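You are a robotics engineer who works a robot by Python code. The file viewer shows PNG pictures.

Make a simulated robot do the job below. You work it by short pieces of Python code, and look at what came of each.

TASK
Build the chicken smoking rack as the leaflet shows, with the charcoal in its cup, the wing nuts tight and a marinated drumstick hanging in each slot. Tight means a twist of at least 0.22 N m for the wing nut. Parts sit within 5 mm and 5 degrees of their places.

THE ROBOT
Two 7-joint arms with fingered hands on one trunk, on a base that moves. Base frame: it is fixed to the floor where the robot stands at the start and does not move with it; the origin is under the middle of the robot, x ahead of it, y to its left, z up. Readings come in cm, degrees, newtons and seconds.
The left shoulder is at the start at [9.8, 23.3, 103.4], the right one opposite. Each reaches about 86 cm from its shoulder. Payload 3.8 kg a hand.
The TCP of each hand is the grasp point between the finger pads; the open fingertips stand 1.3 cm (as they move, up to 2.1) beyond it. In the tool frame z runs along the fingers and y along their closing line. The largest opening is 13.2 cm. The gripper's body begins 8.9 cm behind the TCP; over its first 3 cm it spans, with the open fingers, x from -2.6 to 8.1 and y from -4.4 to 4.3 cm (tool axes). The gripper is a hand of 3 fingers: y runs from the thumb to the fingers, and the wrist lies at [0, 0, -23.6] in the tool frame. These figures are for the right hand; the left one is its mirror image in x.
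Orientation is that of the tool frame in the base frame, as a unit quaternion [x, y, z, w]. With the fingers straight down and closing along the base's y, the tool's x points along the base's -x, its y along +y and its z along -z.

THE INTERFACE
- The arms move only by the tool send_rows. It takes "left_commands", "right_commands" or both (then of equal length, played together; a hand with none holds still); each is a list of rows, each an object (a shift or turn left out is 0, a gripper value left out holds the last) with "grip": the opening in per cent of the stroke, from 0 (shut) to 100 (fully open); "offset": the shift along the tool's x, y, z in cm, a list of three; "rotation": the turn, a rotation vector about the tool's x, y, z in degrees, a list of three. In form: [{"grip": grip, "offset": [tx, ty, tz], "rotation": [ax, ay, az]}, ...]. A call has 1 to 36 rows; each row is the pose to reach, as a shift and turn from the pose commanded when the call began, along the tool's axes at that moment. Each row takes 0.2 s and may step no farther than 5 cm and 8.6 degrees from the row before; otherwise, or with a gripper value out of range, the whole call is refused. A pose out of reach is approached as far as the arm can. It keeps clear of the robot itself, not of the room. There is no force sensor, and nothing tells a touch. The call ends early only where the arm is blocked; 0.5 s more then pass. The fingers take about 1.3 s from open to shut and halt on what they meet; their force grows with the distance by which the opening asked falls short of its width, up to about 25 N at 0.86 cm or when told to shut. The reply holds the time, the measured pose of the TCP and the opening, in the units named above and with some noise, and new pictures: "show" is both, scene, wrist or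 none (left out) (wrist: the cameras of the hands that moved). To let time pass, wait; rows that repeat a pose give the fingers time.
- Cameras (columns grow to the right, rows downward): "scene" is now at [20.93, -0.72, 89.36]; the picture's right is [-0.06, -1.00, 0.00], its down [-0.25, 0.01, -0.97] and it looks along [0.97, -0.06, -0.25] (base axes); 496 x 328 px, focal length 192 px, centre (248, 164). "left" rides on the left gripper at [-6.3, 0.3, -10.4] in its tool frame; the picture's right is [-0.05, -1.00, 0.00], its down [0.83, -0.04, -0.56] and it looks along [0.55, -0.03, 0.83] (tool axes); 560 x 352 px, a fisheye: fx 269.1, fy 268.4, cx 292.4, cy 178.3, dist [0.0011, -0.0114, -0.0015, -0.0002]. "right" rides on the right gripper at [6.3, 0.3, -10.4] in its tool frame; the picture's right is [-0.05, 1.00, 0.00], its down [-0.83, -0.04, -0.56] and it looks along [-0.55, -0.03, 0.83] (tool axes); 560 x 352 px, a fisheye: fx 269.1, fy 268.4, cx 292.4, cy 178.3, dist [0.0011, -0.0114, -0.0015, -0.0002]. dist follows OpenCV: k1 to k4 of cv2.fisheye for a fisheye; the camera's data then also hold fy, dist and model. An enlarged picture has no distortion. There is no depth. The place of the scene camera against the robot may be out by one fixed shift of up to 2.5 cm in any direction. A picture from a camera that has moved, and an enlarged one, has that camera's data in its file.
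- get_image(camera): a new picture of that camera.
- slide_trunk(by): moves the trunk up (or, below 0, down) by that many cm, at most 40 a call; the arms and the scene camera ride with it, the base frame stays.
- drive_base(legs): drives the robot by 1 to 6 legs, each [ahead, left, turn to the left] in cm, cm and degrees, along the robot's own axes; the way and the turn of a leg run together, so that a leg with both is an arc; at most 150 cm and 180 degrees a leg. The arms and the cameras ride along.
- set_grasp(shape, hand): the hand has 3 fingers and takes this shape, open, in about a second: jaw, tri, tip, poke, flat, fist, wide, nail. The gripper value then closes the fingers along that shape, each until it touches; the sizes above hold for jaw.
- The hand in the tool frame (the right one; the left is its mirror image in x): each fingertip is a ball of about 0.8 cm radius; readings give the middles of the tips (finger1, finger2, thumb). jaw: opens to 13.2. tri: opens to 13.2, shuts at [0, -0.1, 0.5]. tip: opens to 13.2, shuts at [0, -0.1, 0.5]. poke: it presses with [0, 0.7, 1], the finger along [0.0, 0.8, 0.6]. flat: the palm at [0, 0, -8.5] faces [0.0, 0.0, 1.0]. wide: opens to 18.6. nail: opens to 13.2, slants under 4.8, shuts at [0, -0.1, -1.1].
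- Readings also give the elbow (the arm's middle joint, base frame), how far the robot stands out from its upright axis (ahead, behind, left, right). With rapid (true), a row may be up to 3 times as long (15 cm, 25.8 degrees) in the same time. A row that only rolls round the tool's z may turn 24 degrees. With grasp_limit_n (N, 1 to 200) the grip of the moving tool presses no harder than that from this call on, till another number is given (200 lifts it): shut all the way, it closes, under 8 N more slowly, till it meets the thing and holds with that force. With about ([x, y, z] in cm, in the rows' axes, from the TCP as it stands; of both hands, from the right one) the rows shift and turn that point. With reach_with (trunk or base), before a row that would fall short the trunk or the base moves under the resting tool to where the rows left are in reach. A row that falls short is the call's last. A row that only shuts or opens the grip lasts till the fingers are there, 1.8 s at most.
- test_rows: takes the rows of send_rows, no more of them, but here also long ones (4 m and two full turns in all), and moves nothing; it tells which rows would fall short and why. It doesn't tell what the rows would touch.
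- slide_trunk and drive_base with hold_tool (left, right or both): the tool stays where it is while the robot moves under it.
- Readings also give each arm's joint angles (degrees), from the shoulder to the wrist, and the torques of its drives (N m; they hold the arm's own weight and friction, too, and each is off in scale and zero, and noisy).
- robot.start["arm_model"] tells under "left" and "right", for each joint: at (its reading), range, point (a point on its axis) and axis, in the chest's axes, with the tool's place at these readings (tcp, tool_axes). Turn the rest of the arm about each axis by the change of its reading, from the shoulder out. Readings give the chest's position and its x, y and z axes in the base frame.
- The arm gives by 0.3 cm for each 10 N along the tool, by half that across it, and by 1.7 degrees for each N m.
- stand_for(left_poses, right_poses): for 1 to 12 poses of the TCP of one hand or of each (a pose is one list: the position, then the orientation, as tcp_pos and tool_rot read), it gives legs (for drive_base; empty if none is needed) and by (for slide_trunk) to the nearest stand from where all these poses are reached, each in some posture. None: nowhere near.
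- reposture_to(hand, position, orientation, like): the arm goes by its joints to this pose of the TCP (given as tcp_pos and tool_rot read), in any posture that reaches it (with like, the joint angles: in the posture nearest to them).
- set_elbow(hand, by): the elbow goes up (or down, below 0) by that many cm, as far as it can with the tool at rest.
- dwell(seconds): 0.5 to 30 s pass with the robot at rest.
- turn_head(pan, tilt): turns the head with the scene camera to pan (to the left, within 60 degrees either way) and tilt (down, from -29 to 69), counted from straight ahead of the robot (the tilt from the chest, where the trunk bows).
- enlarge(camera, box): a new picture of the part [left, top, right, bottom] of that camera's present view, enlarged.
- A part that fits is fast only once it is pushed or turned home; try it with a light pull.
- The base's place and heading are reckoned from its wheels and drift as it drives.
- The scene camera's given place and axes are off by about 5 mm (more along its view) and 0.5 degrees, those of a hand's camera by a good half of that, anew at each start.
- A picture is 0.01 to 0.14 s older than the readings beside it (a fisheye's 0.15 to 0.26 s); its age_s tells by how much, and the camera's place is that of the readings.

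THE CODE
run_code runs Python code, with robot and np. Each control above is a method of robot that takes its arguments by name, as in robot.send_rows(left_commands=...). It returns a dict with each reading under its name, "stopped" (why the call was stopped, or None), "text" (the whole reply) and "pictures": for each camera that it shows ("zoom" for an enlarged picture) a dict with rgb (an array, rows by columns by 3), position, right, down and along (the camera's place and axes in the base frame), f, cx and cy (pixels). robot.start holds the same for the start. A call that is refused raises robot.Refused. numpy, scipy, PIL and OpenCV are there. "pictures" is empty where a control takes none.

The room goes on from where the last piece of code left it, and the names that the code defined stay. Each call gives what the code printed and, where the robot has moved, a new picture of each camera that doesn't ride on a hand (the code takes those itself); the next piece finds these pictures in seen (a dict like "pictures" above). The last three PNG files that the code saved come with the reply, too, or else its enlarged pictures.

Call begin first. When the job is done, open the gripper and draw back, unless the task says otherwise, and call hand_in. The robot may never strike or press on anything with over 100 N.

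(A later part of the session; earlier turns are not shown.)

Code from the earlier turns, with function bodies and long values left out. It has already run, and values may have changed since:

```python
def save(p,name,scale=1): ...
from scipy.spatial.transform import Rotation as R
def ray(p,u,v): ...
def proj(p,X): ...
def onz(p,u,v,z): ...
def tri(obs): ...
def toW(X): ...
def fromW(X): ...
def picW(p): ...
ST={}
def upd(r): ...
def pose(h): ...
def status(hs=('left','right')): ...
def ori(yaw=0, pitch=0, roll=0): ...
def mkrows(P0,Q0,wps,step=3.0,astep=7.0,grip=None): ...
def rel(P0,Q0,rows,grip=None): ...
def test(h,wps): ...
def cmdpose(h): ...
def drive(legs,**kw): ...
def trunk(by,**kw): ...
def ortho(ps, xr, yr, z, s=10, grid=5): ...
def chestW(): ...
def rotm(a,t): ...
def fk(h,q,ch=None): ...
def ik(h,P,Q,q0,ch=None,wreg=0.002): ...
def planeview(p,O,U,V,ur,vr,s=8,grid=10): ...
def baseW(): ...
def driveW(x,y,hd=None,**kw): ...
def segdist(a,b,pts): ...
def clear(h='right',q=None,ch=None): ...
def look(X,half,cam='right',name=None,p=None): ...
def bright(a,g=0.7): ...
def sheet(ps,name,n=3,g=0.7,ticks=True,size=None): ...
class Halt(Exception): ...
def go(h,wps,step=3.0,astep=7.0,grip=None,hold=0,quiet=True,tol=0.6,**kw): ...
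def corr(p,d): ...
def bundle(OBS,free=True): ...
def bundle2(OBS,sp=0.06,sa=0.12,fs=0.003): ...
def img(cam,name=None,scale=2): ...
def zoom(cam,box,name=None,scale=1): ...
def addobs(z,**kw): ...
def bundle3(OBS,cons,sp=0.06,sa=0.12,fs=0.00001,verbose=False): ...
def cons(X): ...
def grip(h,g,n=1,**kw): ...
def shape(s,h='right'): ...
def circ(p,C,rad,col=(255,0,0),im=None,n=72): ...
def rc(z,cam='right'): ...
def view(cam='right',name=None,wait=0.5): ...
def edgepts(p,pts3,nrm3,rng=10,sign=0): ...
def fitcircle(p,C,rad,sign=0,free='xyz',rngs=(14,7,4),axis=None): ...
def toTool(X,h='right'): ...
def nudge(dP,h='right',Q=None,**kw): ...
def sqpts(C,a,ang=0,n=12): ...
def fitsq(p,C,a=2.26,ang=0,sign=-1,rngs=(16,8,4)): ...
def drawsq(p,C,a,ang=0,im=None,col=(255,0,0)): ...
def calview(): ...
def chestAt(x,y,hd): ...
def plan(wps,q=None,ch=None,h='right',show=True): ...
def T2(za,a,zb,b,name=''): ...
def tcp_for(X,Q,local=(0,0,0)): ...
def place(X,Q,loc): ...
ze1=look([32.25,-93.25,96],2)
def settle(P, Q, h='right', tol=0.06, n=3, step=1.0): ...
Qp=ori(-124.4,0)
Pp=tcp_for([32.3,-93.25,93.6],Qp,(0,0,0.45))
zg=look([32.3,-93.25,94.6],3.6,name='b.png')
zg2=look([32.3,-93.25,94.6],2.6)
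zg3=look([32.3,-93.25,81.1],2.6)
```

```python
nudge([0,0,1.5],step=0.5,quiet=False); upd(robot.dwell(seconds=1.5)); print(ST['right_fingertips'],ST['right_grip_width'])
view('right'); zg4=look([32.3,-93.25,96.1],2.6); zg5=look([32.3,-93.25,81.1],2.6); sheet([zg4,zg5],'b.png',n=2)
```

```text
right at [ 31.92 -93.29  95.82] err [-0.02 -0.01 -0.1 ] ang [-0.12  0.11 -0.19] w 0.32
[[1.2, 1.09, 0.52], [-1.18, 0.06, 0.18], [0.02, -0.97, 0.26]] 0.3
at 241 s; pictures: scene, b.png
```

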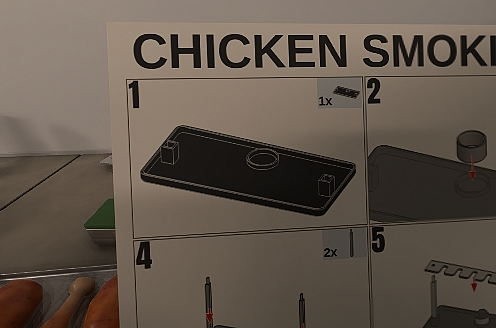

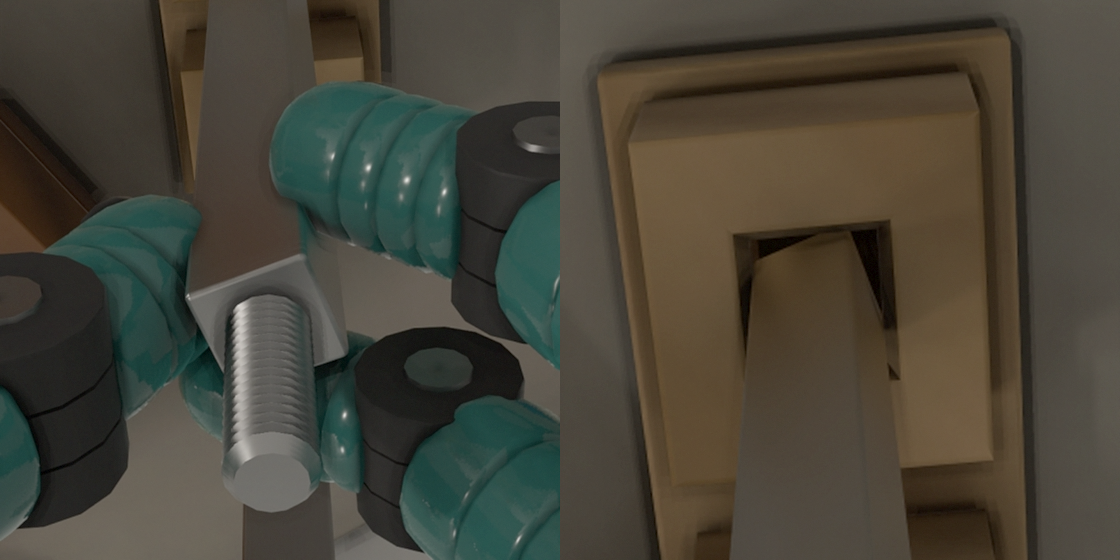

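```python
P,Q=pose('right')
for zz in (96.5,96.7):
    A=np.array([onz(zg4,u,v,zz) for u,v in [(186,296),(305,254),(349,357)]]); C=(A[0]+A[2])/2
    e1=toTool(A[1])-toTool(A[0]); e2=toTool(A[2])-toTool(A[1]); c=toTool(C)
    print(zz,c,np.linalg.norm(e1),np.linalg.norm(e2),np.degrees(np.arctan2(e1[0],e1[1])))
    e1/=np.linalg.norm(e1); e2/=np.linalg.norm(e2)
    for t in ST['right_fingertips']: print('   ',(np.array(t)-c)@e1,(np.array(t)-c)@e2)
for zz in (79.5,80,80.5,81):
    a,b=onz(zg5,755-560,262,zz),onz(zg5,850-560,231,zz); print(zz,toTool(a),toTool(b),np.linalg.norm(a-b))
```

```text
96.5 [ 0.03  0.17 -0.66] 1.1895780209131168 1.2291881634602768 19.148682065512673
    1.2065593028737729 -0.844966366824462
    -0.6600916857043236 1.1193222347957736
    -1.0814058569346714 -0.34284237230091724
96.7 [ 0.16  0.17 -0.86] 1.1650372316790494 1.2038302238227332 19.148682065513423
    1.1577776777607298 -0.7211804669142262
    -0.7088733108173922 1.2431081347059962
    -1.130187482047721 -0.21905647239069798
79.5 [ 0.33 -0.72 16.34] [ 0.62  0.46 16.34] 1.2167562050547651
80 [ 0.44 -0.69 15.84] [ 0.73  0.46 15.84] 1.1939659849441238
80.5 [ 0.55 -0.67 15.34] [ 0.84  0.46 15.34] 1.1711757648334775
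81 [ 0.67 -0.65 14.84] [ 0.95  0.46 14.84] 1.1483855447228362
at 241 s; pictures: none, as the robot has not moved
```

```python
r=nudge([0,0,3],step=0.8); r=nudge([0,0,5],step=1.5,quiet=False); print(ST['right_fingertips'])
Qi=ori(-19.1,0)
r=go('right',[([37,-80,104],ori(-80,0)),([41,-62,103.5],ori(-35,0)),([44.5,-49,102],Qi)],step=2,astep=5,quiet=False); print(ST['right_fingertips'],clear())
r=go('right',[([44.6,-49,99.3],Qi)],step=1,quiet=False)
view('right','a.png'); P,Q=pose('right')
za=look(P+[0,0,0.5],2.2); zb=look([44.66,-48.95,82.5],2.0); sheet([za,zb],'b.png',n=2,g=0.55)
```

```text
right at [ 31.94 -93.29 103.79] err [-0.   -0.01 -0.13] ang [-0.12  0.22 -0.19] w 0.26
[[1.21, 1.04, 0.62], [-1.23, -0.09, 0.25], [0.02, -0.97, 0.26]]
right at [ 44.6  -48.86 101.87] err [ 0.1   0.14 -0.13] ang [ 0.09 -0.07 -0.09] w 0.2
[[1.21, 1.04, 0.62], [-1.23, -0.09, 0.25], [0.01, -1.11, 0.45]] [10.61 15.88 24.95 21.09]
right at [ 44.59 -49.    99.18] err [-0.01  0.   -0.12] ang [ 0.03 -0.16 -0.09] w 0.2
at 251 s; pictures: scene, a.png, b.png
```

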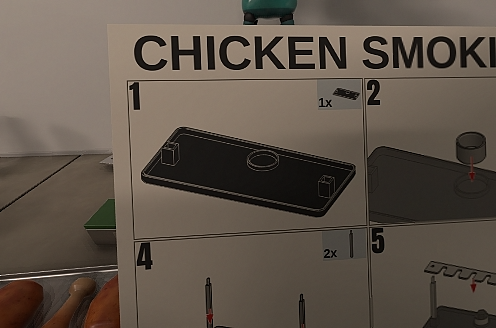

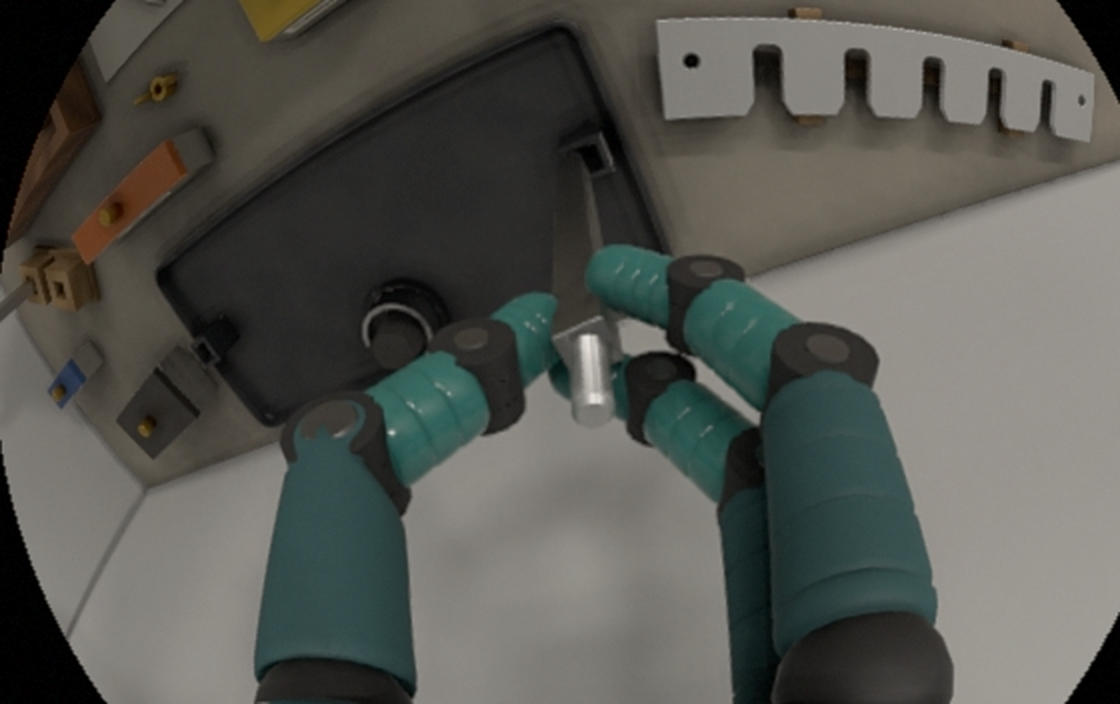

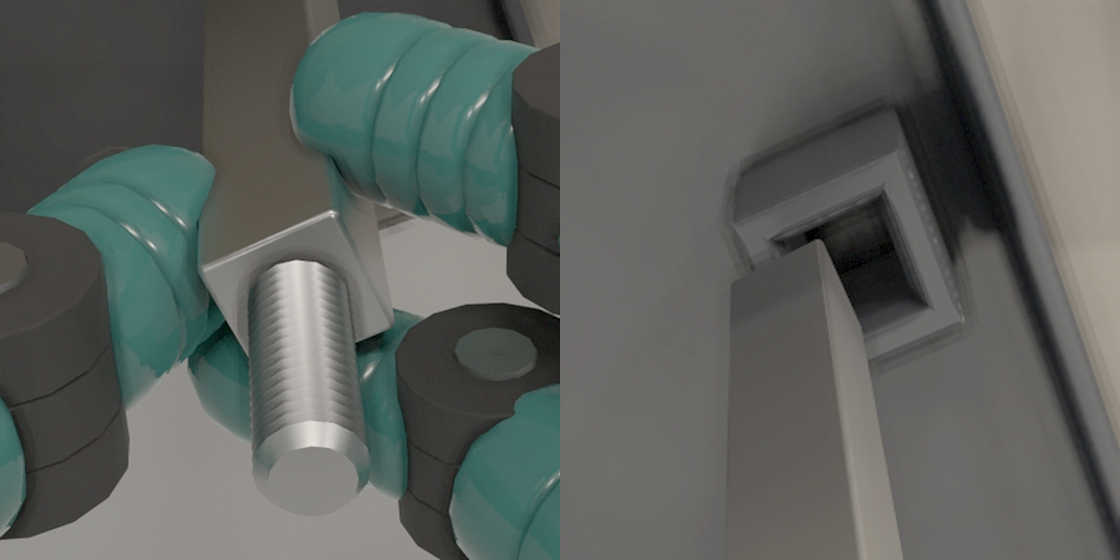

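```python
def postpose(za,sh,zb,bt,L=16.7,dz=0.75):
    # sh: three shoulder corners (left, near, right); bt: the matching foot corners
    P,Q=pose('right')
    A=np.array([onz(za,u%560,v%560,P[2]+dz) for u,v in sh]); Ct=(A[0]+A[2])/2
    B=np.array([onz(zb,u%560,v%560,Ct[2]-L) for u,v in bt])
    e1=(B[1]-B[0]); w=np.linalg.norm(e1); e1/=w
    et=A[1]-A[0]; e2=np.array([e1[1],-e1[0],0]); 
    if e2@(A[2]-A[1])<0: e2=-e2
    Cb=(B[0]+B[1])/2+0.6*e2
    print('top',Ct,'w',np.linalg.norm(et).round(3),'az',np.degrees(np.arctan2(et[1],et[0])).round(1),'| foot',Cb,'w',round(w,3),'az',np.degrees(np.arctan2(e1[1],e1[0])).round(1), 'alt',(B[0]+B[2])/2 if len(B)>2 else '')
    return Ct,Cb
Ct,Cb=postpose(za,[(201,268),(334,211),(393,327)],zb,[(731,286),(822,237),(863,330)])
S=np.array([onz(zb,u-560,v,81.73) for u,v in [(733,225),(901,149),(963,320)]]); print((S[0]+S[2])/2,np.linalg.norm(S[1]-S[0]),np.linalg.norm(S[2]-S[1]),np.degrees(np.arctan2(*(S[1]-S[0])[1::-1])))
```

```text
top [ 44.64 -48.88  99.88] w 1.155 az 93.8 | foot [ 44.55 -49.45  83.18] w 1.243 az 94.5 alt [ 44.55 -49.48  83.18]
[ 44.73 -48.85  81.73] 2.2851817091992843 2.215606527294817 90.38498683103667
at 251 s; pictures: none, as the robot has not moved
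```

```python
def align_post(Ct,Cb,az,target,step=0.6):
    P,Q=pose('right'); Pc,Qc=cmdpose('right')
    v=(Cb-Ct)/np.linalg.norm(Cb-Ct)
    Rr=R.from_euler('z',az,degrees=True)*R.align_vectors([[0,0,-1]],[v])[0]
    Pn=np.asarray(target)+Rr.apply(P-Cb)
    go('right',[(Pn+(Pc-P),Rr*Qc)],step=step,astep=2,hold=1,quiet=False)
    return Q.inv().apply(Ct-P),Q.inv().apply(Cb-P)
SLn=np.array([44.73,-48.85,81.73])
tt,tb=align_post(Ct,Cb,-3.7,SLn+[0,0,0.7])
view('right'); P,Q=pose('right'); print(P+Q.apply(tt),P+Q.apply(tb))
za=look(P+[0,0,0.5],2.2); zb=look(SLn+[0,0,0.3],1.6); sheet([za,zb],'b.png',n=2,g=0.55)
```

```text
right at [ 44.8  -48.93  98.33] err [ 0.12  0.01 -0.23] ang [0.14 0.15 0.3 ] w 0.2
[ 44.87 -48.83  99.07] [ 44.79 -48.84  82.36]
at 252 s; pictures: scene, b.png
```

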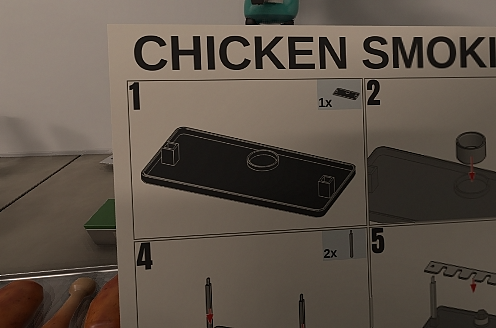

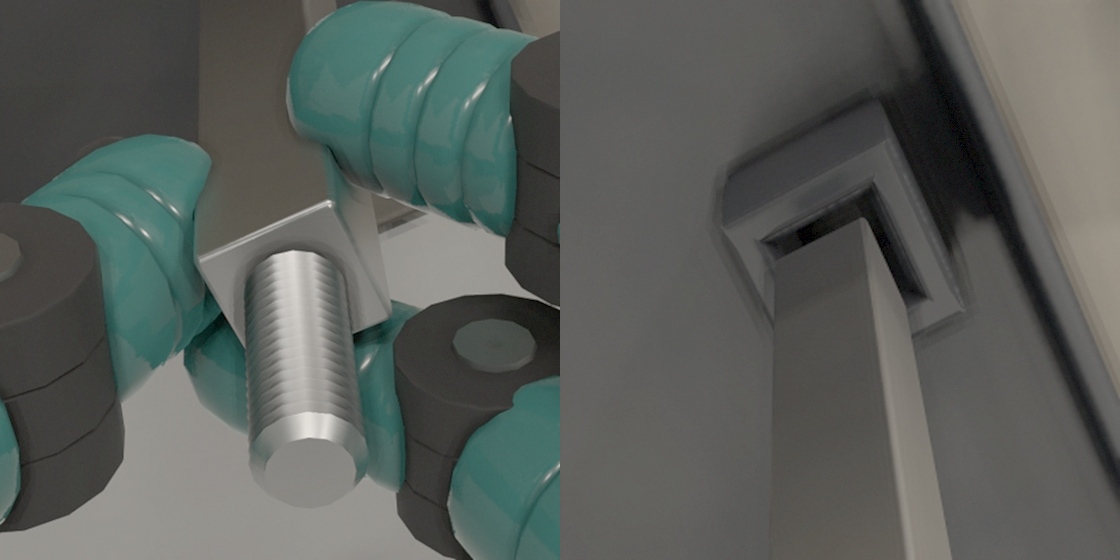

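```python
Ct,Cb=postpose(za,[(197,258),(331,201),(391,318)],zb,[(774,262),(866,215),(906,308)])
S=np.array([onz(zb,u-560,v,81.73) for u,v in [(722,227),(893,137),(965,311)]]); print((S[0]+S[2])/2)
ims=[]
for dz in (0.7,0.6,0.8):
    nudge([-0.02,0,-dz],step=0.25,hold=1,quiet=False); view(); print(ST['right_joint torques'],ST['right_fingertips'])
    ims.append(look(SLn+[0,0,0.3],1.6))
    if pose('right')[0][2]-cmdpose('right')[0][2]>0.12: break
sheet(ims,'b.png',g=0.55)
```

```text
top [ 44.77 -48.79  99.07] w 1.148 az 89.3 | foot [ 44.69 -48.79  82.37] w 1.242 az 89.7 alt [ 44.69 -48.8   82.37]
[ 44.68 -48.72  81.73]
right at [ 44.75 -48.96  97.79] err [ 0.08 -0.02 -0.07] ang [-0.02  0.12  0.3 ] w 0.18
[18.19, 6.16, 5.87, -0.59, -0.08, -0.05, 0.0] [[1.21, 1.04, 0.62], [-1.18, -0.02, 0.29], [0.01, -1.11, 0.45]]
right at [ 44.81 -48.87  97.18] err [ 0.17  0.08 -0.08] ang [0.24 0.08 0.19] w 0.15
[16.88, 5.53, 5.16, -0.5, 0.0, -0.05, 0.01] [[1.21, 1.04, 0.62], [-1.18, -0.02, 0.29], [0.01, -1.11, 0.45]]
right at [ 44.57 -48.8   97.  ] err [-0.05  0.14  0.54] ang [0.33 0.01 0.19] w 0.19
[10.95, 4.17, 2.0, 0.25, -0.06, -0.09, 0.02] [[1.27, 0.97, 0.53], [-1.21, -0.15, 0.17], [0.04, -0.95, 0.35]]
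at 257 s; pictures: scene, b.png
```

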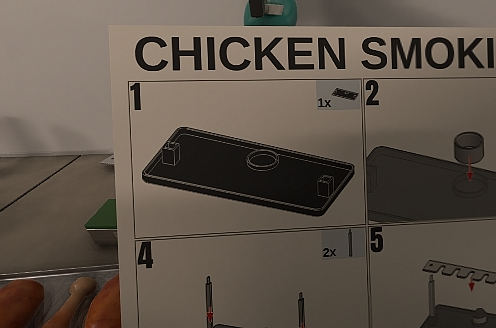

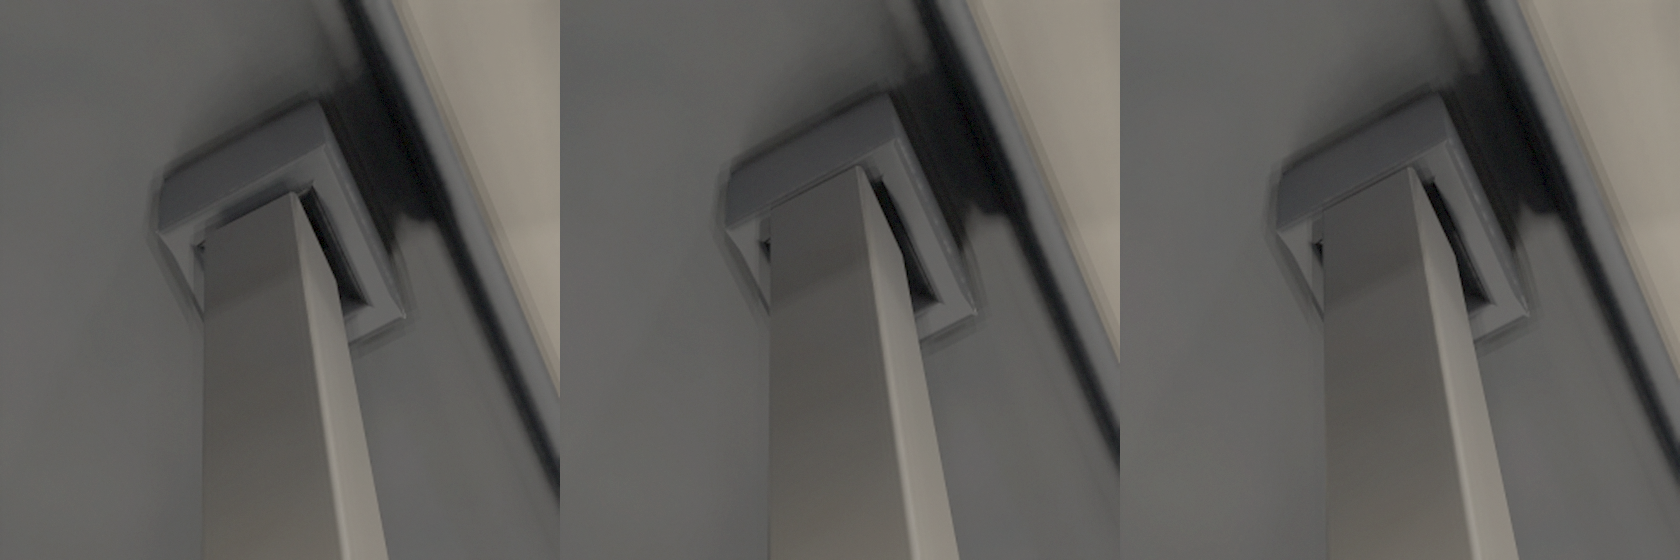

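```python
nudge([0,0,1.05],step=0.4,hold=1,quiet=False); view(); P,Q=pose('right')
za=look(P+[0,0,0.5],2.2); zb=look(SLn+[0,0,0.3],1.6); sheet([za,zb],'b.png',n=2,g=0.55)
z=ims[2]; B=np.array([onz(z,u-1120,v,81.73) for u,v in [(1323,211),(1412,165),(1455,257)]]); print((B[0]+B[2])/2,np.linalg.norm(B[1]-B[0]))
S=np.array([onz(z,u-1120,v,81.73) for u,v in [(1276,230),(1448,139),(1528,315)]]); print((S[0]+S[2])/2)
```

```text
right at [ 44.53 -48.89  97.39] err [-0.09  0.06 -0.12] ang [0.15 0.15 0.08] w 0.16
[ 44.2  -48.73  81.73] 1.169596042618159
[ 44.67 -48.78  81.73]
at 258 s; pictures: scene, b.png
```

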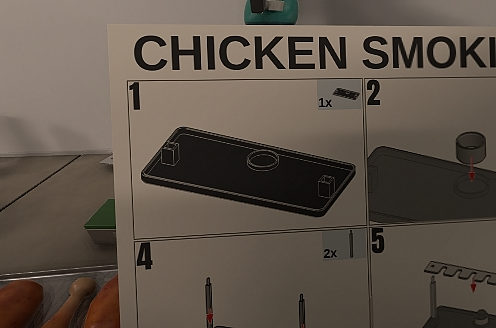

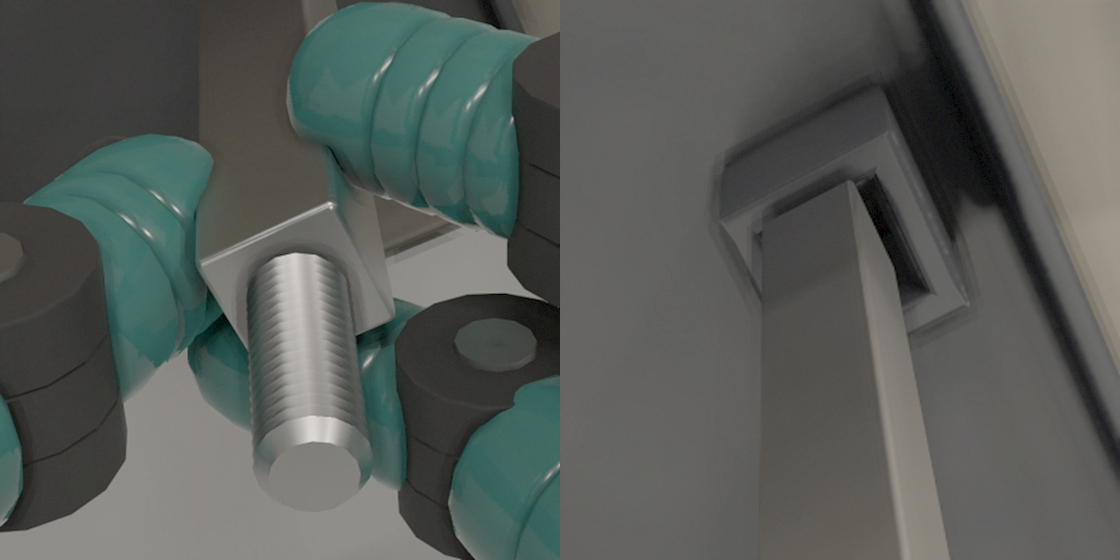

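```python
for L in (16.0,16.35,16.7):
    Ct,Cb=postpose(za,[(201,262),(333,203),(395,318)],zb,[(762,226),(853,179),(896,268)],L=L)
S=np.array([onz(zb,u-560,v,81.73) for u,v in [(720,221),(891,130),(970,306)]]); print((S[0]+S[2])/2, zb['position'])
for z,pp in zip(ims,[[(205,234),(295,191),(337,283)],[(770,212),(863,165),(905,257)],[(1323,211),(1412,165),(1455,257)]]):
    Rc=np.stack([z['right'],z['down'],z['along']],1)
    print([ (Rc.T@ray(z,u%560,v)[1]/ (Rc.T@ray(z,u%560,v)[1])[2]*100)[:2].round(2) for u,v in pp],z['position'])
z=zb;Rc=np.stack([z['right'],z['down'],z['along']],1)
print([ (Rc.T@ray(z,u%560,v)[1]/ (Rc.T@ray(z,u%560,v)[1])[2]*100)[:2].round(2) for u,v in [(762,226),(853,179),(896,268)]],z['position'])
```

```text
top [ 44.55 -48.73  98.14] w 1.133 az 90.5 | foot [ 44.31 -48.79  82.14] w 1.195 az 89.8 alt [ 44.28 -48.78  82.14]
top [ 44.55 -48.73  98.14] w 1.133 az 90.5 | foot [ 44.38 -48.82  81.79] w 1.211 az 89.8 alt [ 44.35 -48.81  81.79]
top [ 44.55 -48.73  98.14] w 1.133 az 90.5 | foot [ 44.45 -48.85  81.44] w 1.228 az 89.8 alt [ 44.43 -48.84  81.44]
[ 44.63 -48.72  81.73] [ 38.78 -46.43 107.87]
[array([ -5.72, -38.61]), array([ -1.41, -40.67]), array([  0.6 , -36.27])] [ 39.03 -46.5  108.22]
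[array([ -5.85, -38.83]), array([ -1.4 , -41.08]), array([  0.61, -36.68])] [ 38.96 -46.43 107.65]
[array([ -6.38, -38.29]), array([ -2.12, -40.49]), array([ -0.06, -36.09])] [ 38.81 -46.42 107.55]
[array([ -5.84, -37.74]), array([ -1.48, -39.99]), array([  0.57, -35.73])] [ 38.78 -46.43 107.87]
at 258 s; pictures: none, as the robot has not moved
```

```python
Ct,Cb=postpose(za,[(201,262),(333,203),(395,318)],zb,[(762,226),(853,179),(896,268)],L=16.2)
SLn=np.array([44.65,-48.73,81.73])
tt,tb=align_post(Ct,Cb,0,SLn+[0.03,0,0.35],step=0.2)
view('right'); P,Q=pose('right'); print(P+Q.apply(tt),P+Q.apply(tb))
ims=[look(SLn+[0,0,0.3],1.6)]
for dz in (0.6,0.7):
    nudge([0,0,-dz],step=0.2,hold=1,quiet=False); view(); print(ST['right_joint torques'],ST['right_fingertips'])
    ims.append(look(SLn+[0,0,0.3],1.6))
    if pose('right')[0][2]-cmdpose('right')[0][2]>0.1: break
sheet(ims,'b.png',g=0.55)
```

```text
top [ 44.55 -48.73  98.14] w 1.133 az 90.5 | foot [ 44.35 -48.81  81.94] w 1.204 az 89.8 alt [ 44.32 -48.8   81.94]
right at [ 44.87 -48.98  97.61] err [ 0.1  -0.04 -0.04] ang [-0.38  0.33  0.18] w 0.16
[ 44.88 -48.82  98.37] [ 44.82 -48.97  82.17]
right at [ 44.85 -48.85  96.92] err [ 0.09  0.09 -0.13] ang [-0.38  0.33  0.18] w 0.16
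[17.83, 6.12, 6.16, -0.69, -0.05, -0.05, -0.02] [[1.27, 0.97, 0.53], [-1.21, -0.15, 0.17], [0.01, -1.14, 0.39]]
right at [ 44.74 -48.97  96.11] err [-0.02 -0.03 -0.24] ang [-0.38  0.33  0.18] w 0.15
[18.03, 6.11, 6.23, -0.68, -0.05, -0.02, -0.03] [[1.27, 0.97, 0.53], [-1.21, -0.15, 0.17], [0.01, -1.14, 0.39]]
at 262 s; pictures: scene, b.png
```

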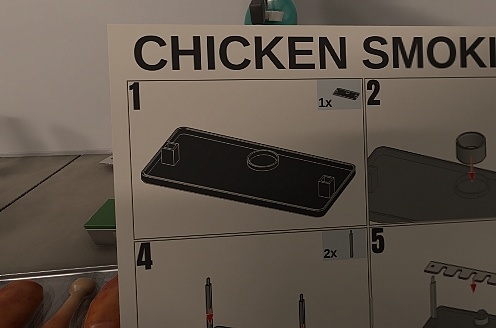

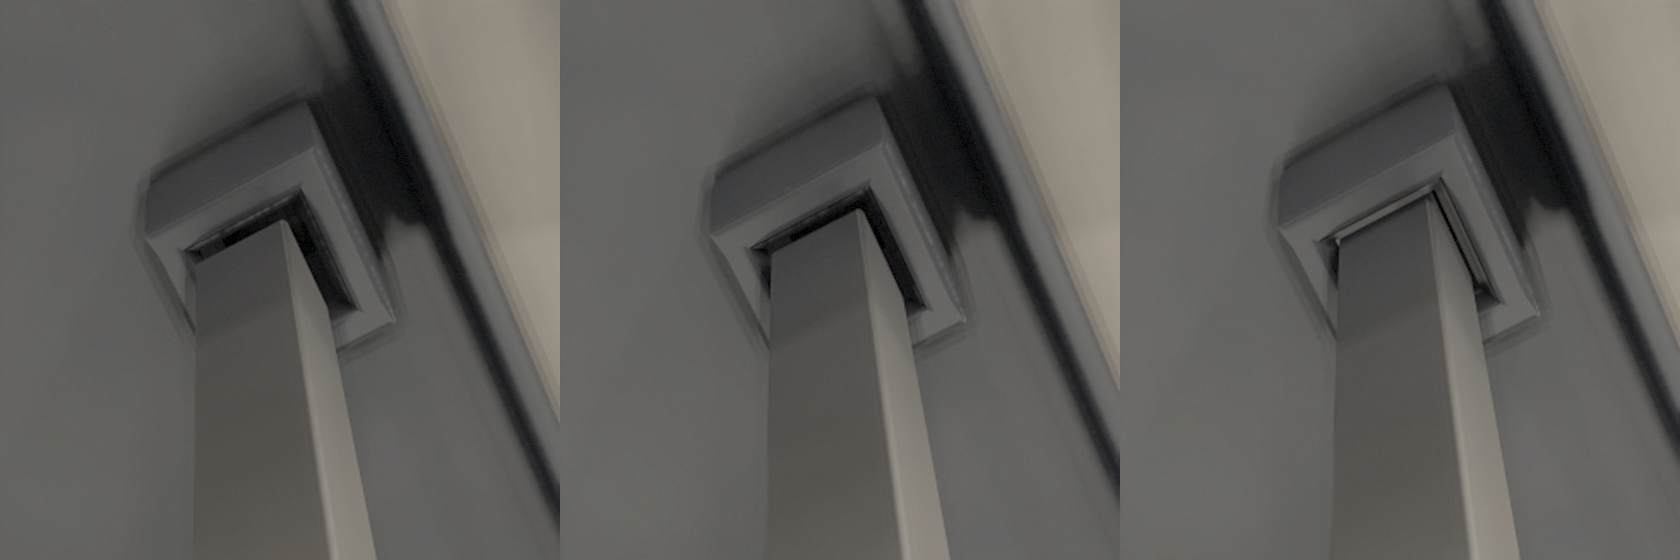

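```python
ims=[]
for dz in (0.7,0.7,0.5,0.4,0.3,0.3):
    nudge([0,0,-dz],step=0.2,hold=1,quiet=False,tol=1.2); view(); print(ST['right_joint torques'],ST['right_fingertips'])
    if pose('right')[0][2]-cmdpose('right')[0][2]>0.3: break
P,Q=pose('right')
za=look(P+[0,0,0.5],2.2); zb=look(SLn+[0,0,0.3],1.6); sheet([za,zb],'b.png',n=2,g=0.55)
```

```text
right at [ 44.78 -48.88  95.47] err [ 0.02  0.06 -0.18] ang [-0.38  0.33  0.18] w 0.25
[18.32, 6.62, 6.14, -0.84, -0.03, -0.01, 0.01] [[1.27, 0.97, 0.53], [-1.21, -0.15, 0.17], [0.01, -1.14, 0.39]]
right at [ 44.84 -48.83  94.76] err [ 0.08  0.11 -0.19] ang [-0.38  0.33  0.18] w 0.25
[18.08, 6.92, 5.97, -0.7, -0.01, 0.02, 0.0] [[1.27, 0.97, 0.53], [-1.21, -0.15, 0.17], [0.01, -1.14, 0.39]]
right at [ 44.92 -48.96  94.15] err [ 0.16 -0.02 -0.3 ] ang [-0.38  0.33  0.18] w 0.25
[17.97, 6.69, 6.2, -0.68, -0.01, 0.02, 0.0] [[1.27, 0.97, 0.53], [-1.21, -0.15, 0.17], [0.01, -1.14, 0.39]]
right at [ 44.86 -48.86  93.98] err [ 0.1   0.08 -0.07] ang [-0.38  0.33  0.18] w 0.21
[16.85, 5.83, 4.94, -0.51, -0.03, 0.0, -0.02] [[1.27, 0.97, 0.53], [-1.21, -0.15, 0.17], [0.01, -1.14, 0.39]]
right at [ 44.79 -48.86  93.87] err [0.03 0.08 0.12] ang [-0.22  0.36  0.18] w 0.28
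[14.43, 5.41, 3.92, -0.28, -0.04, 0.0, 0.0] [[1.27, 0.97, 0.53], [-1.21, -0.15, 0.17], [0.01, -1.14, 0.39]]
right at [ 44.81 -48.87  93.7 ] err [0.04 0.07 0.25] ang [0.05 0.15 0.18] w 0.26
[12.11, 4.47, 2.46, 0.05, 0.0, 0.09, -0.01] [[1.27, 0.97, 0.53], [-1.21, -0.15, 0.17], [-0.01, -1.05, 0.22]]
at 271 s; pictures: scene, b.png
```

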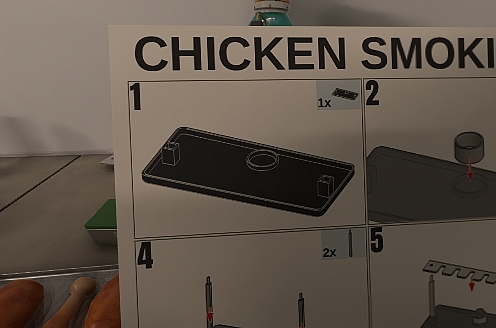

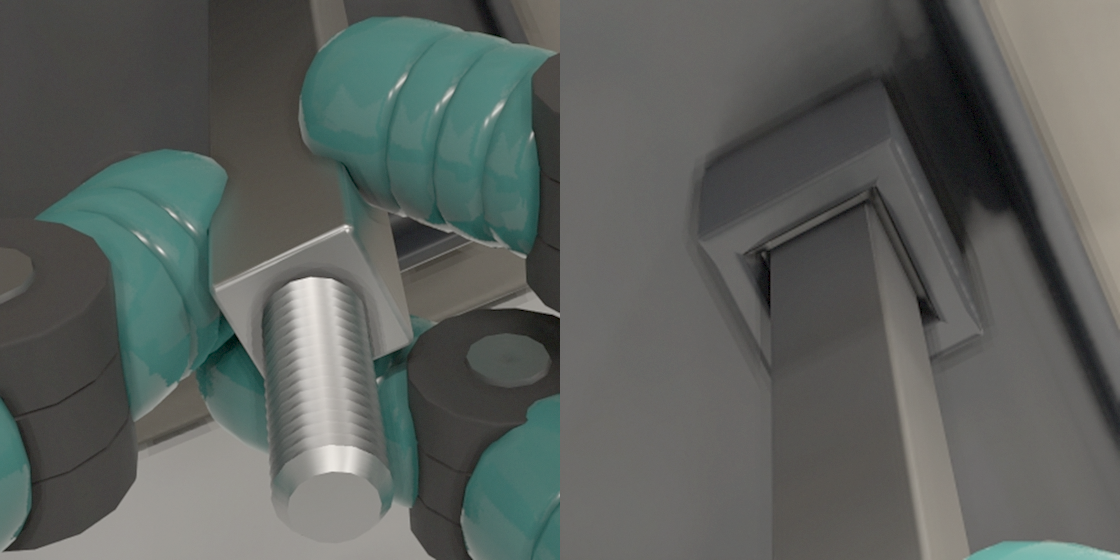

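```python
nudge([0,0,0.35],step=0.2)
print(grip('right',28))
nudge([0,0,8.5],step=1.5,quiet=False)
view('right','a.png'); za=look([44.7,-48.8,95.5],2); zb=look(SLn+[0,0,0.3],2)
go('right',[([43,-55,103],ori(60,0))]); view(); zc=look([44.7,-48.8,95.5],2); zd=look(SLn+[0,0,0.3],2)
sheet([za,zb,zc,zd],'b.png',n=2,g=0.6)
```

```text
3.69
right at [ 44.75 -48.85 102.25] err [-0.01  0.09 -0.05] ang [-0.13  0.29  0.18] w 3.7
at 278 s; pictures: scene, a.png, b.png
```

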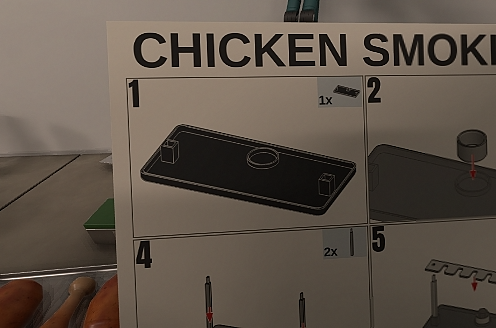

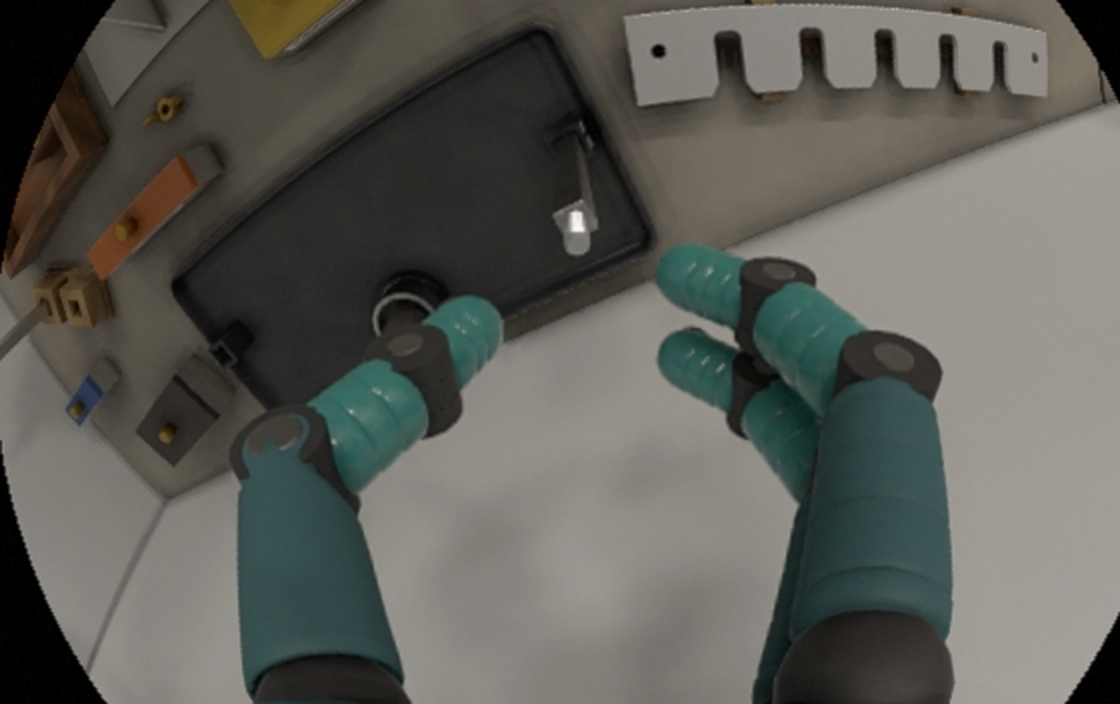

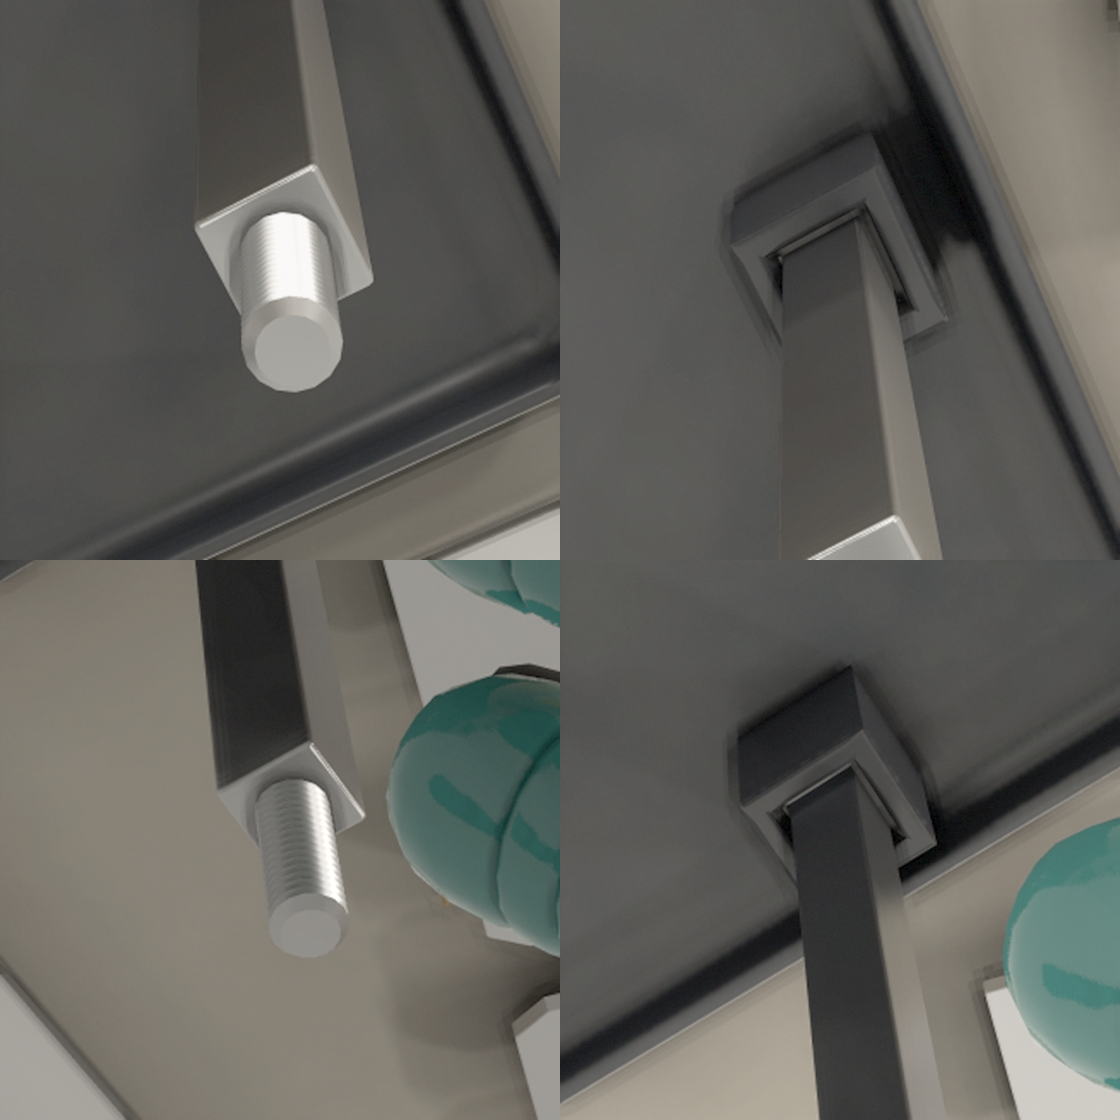

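```python
stL,e=tri([(za,293,352),(zc,307,933-560)]); print(stL,e, tri([(za,195,227),(zc,312,742-560)]), tri([(za,317,164),(zc,366,817-560)]))
Qp=ori(-145,0)
r=go('right',[([41,-66,105],ori(0,0)),([35,-86,105],ori(-80,0)),([29.2,-97.6,103],Qp)],quiet=False); status(['right'])
view('right'); zf=look([29.3,-97.8,96],2)
Pp=tcp_for([29.3,-97.8,93.6],Qp,(-0.05,0,0.45))
r=go('right',[(Pp+[0,0,1.5],Qp)],step=1.5)
settle(Pp,Qp,tol=0.1)
view('right','a.png'); zg=look([29.3,-97.8,94.6],2.6); sheet([zf,zg],'b.png',n=2)
```

```text
[ 44.6  -48.73  97.17] [0.04, 0.04] (array([ 44.  , -49.32,  94.99]), [0.05, 0.05]) (array([ 44.  , -48.14,  94.94]), [0.05, 0.05])
right at [ 29.37 -97.56 102.82] err [ 0.17  0.04 -0.18] ang [0.03 0.23 0.09] w 3.7
t 285.1 base [-18.04 -45.88] 25.2 chest [-19.37 -46.61 118.33] trunk [-48.0, 0.1]
right [ 29.37 -97.56 102.82] x [ 0.82  0.57 -0.  ] y [ 0.57 -0.82 -0.  ] z [-0.  0. -1.] w 3.7 jaw
   q [73.0, 128.9, -87.1, 91.7, 115.0, -77.0, 56.2] elbow [ -0.33 -95.56 132.02] tq [2.43, 6.94, 5.63, -2.68, 0.01, -0.08, 0.02]
right at [ 29.24 -97.59  95.39] err [ 0.11  0.14 -0.26] ang [0.03 0.23 0.09] w 3.7
settled [ 29.14 -97.79  94.05] err [ 0.01 -0.05 -0.1 ] ang [0.03 0.23 0.09]
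at 289 s; pictures: scene, a.png, b.png
```

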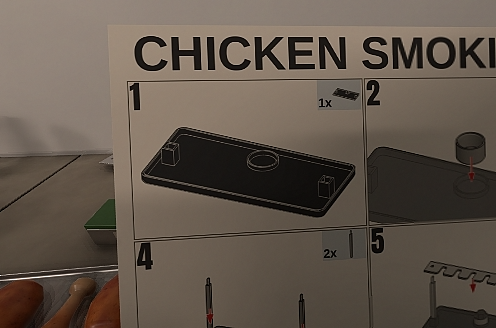

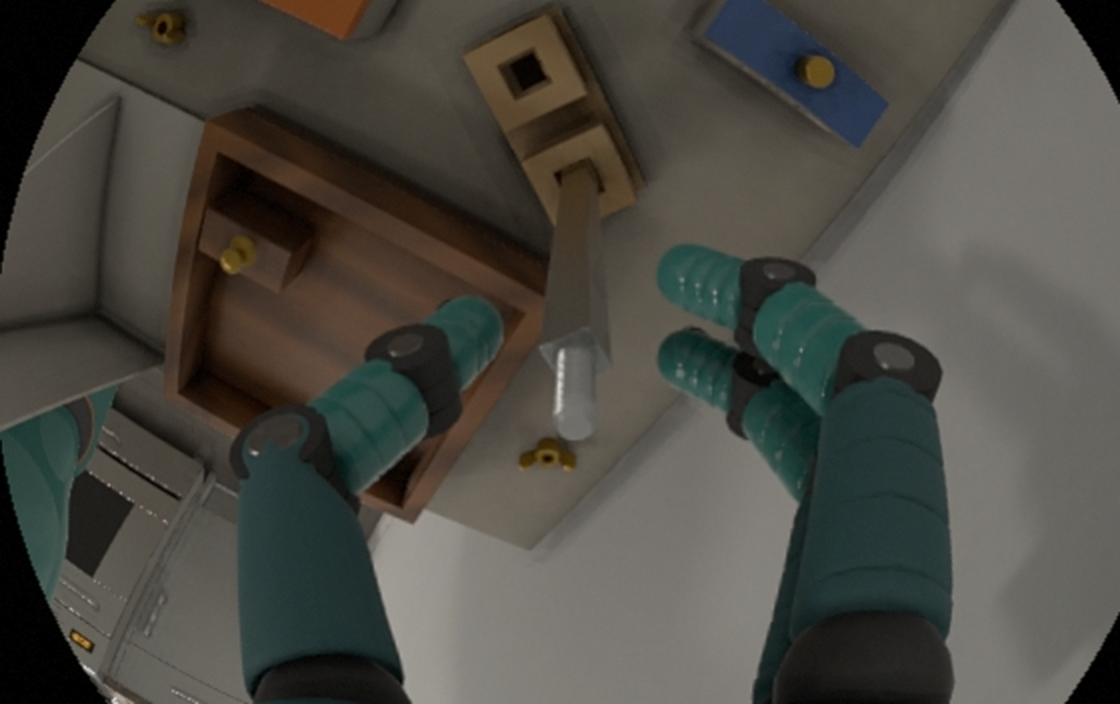

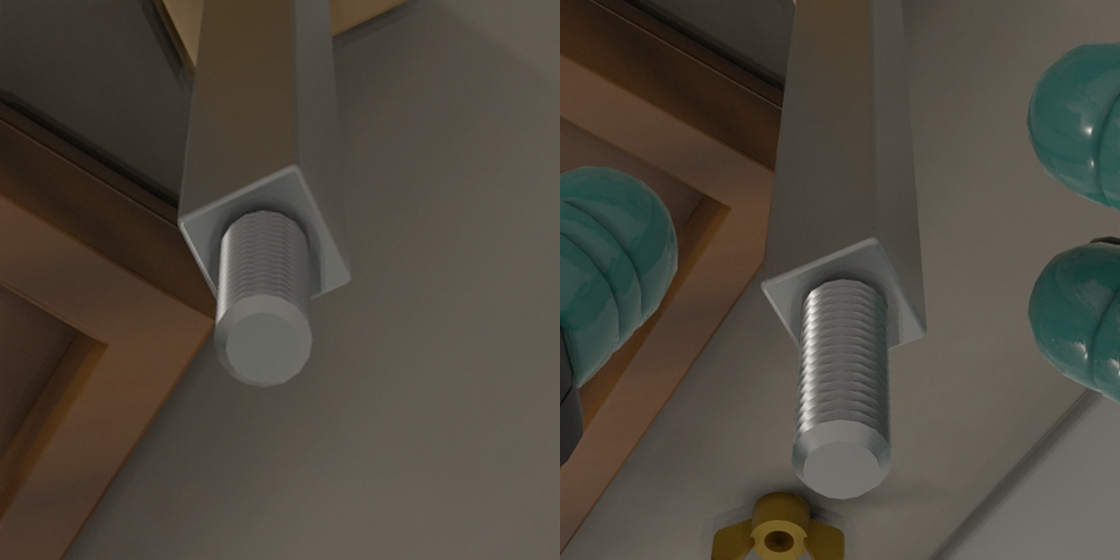

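```python
A=np.array([onz(zg,u-560,v,95.1) for u,v in [(761,285),(876,237),(928,335)]]); print(toTool((A[0]+A[2])/2),np.linalg.norm(A[0]-A[1]))
c=toTool((A[0]+A[2])/2); P,Q=pose('right')
if abs(c[0]-0.1)>0.12 or abs(c[1]-0.17)>0.15:
    settle(P+Q.apply([c[0]-0.1,c[1]-0.17,0]),Qp,tol=0.1)
print(grip('right',0,grasp_limit_n=15),ST['right_fingertips'])
view(); print(ST['right_fingertips']); zg2=look([29.3,-97.8,94.6],2.6)
nudge([0,0,1.5],step=0.5,quiet=False); upd(robot.dwell(seconds=1.0)); print(ST['right_fingertips'],ST['right_grip_width'])
view('right'); zg4=look([29.3,-97.8,96.1],2.6); zg5=look([29.3,-97.8,81.1],2.6); sheet([zg2,zg4,zg5],'b.png')
```

```text
[ 0.11  0.16 -1.05] 1.1745572741130488
0.7 [[1.19, 1.32, 0.44], [-1.16, 1.03, 0.53], [-0.04, -1.23, 0.32]]
[[1.21, 1.19, 0.51], [-1.31, 0.42, 0.36], [0.01, -1.03, 0.29]]
right at [ 29.14 -97.84  95.6 ] err [ 0.05 -0.03 -0.17] ang [0.02 0.11 0.09] w 0.46
[[1.21, 1.19, 0.51], [-1.19, 0.11, 0.31], [-0.02, -0.85, 0.33]] 0.46
at 294 s; pictures: scene, b.png
```

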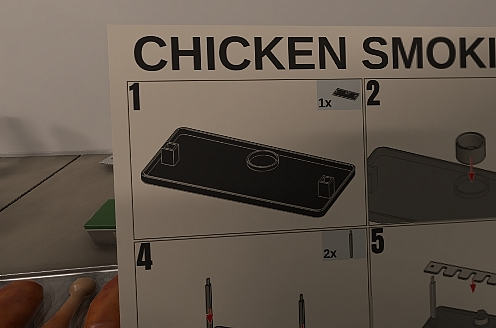

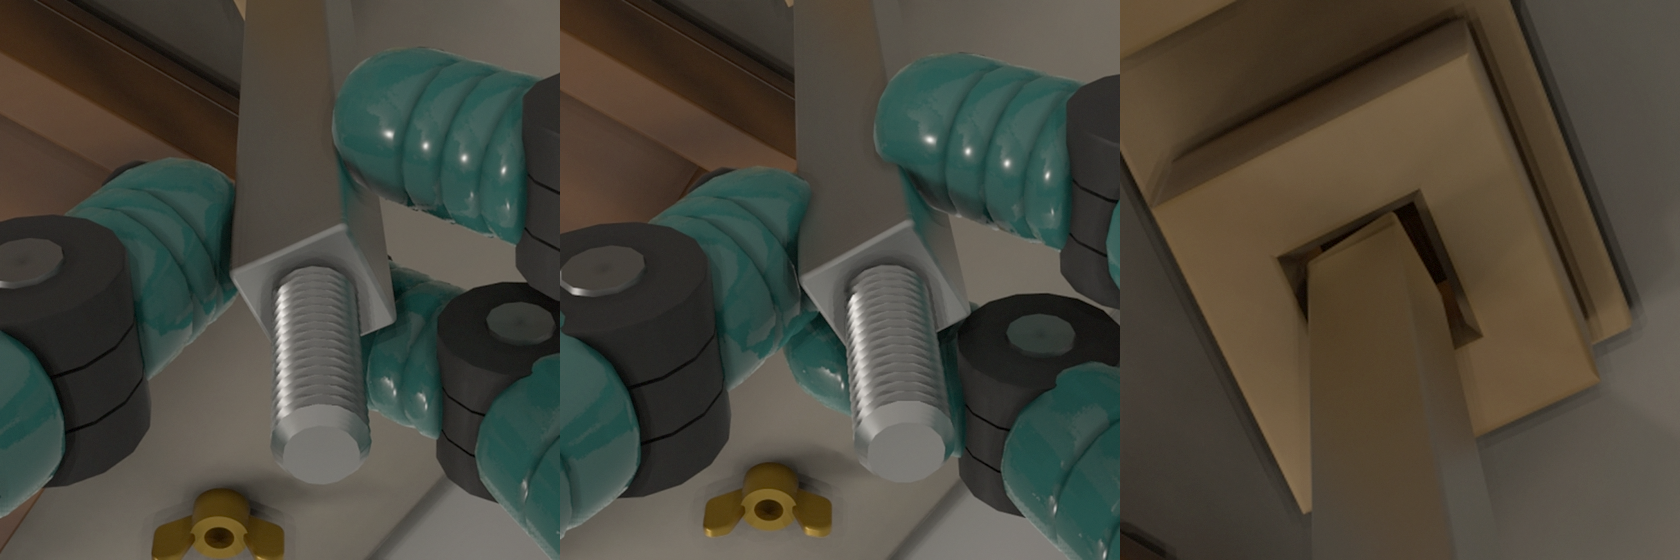

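```python
r=nudge([0,0,3],step=0.8); upd(robot.dwell(seconds=1.0)); print(ST['right_fingertips'],ST['right_grip_width']); r=nudge([0,0,4.5],step=1.5,quiet=False); print(ST['right_fingertips'])
Qi=ori(-25,0)
r=go('right',[([36,-90,103.5],ori(-90,0)),([44.5,-79.8,102],Qi)],step=2,astep=5,quiet=False); print(ST['right_fingertips'],clear())
r=go('right',[([44.7,-79.7,98.6],Qi)],step=1,quiet=False)
view('right','a.png'); P,Q=pose('right')
za=look(P+[0,0,0.5],2.2); zb=look([44.7,-79.7,82.5],2.0); sheet([za,zb],'b.png',n=2,g=0.55)
```

```text
[[1.21, 1.19, 0.51], [-1.19, 0.11, 0.31], [-0.02, -0.85, 0.33]] 0.18
right at [ 29.16 -97.78 103.19] err [ 0.07  0.03 -0.08] ang [0.02 0.11 0.09] w 0.18
[[1.21, 1.19, 0.51], [-1.19, 0.11, 0.31], [-0.02, -0.85, 0.33]]
right at [ 44.55 -79.81 101.84] err [ 0.05 -0.01 -0.16] ang [-0.02  0.16  0.14] w 0.2
[[1.21, 1.19, 0.51], [-1.21, 0.08, 0.42], [-0.02, -0.85, 0.33]] [13.82 18.29 25.13 21.42]
right at [ 44.72 -79.61  98.4 ] err [ 0.02  0.09 -0.2 ] ang [-0.09  0.07  0.03] w 0.2
at 304 s; pictures: scene, a.png, b.png
```

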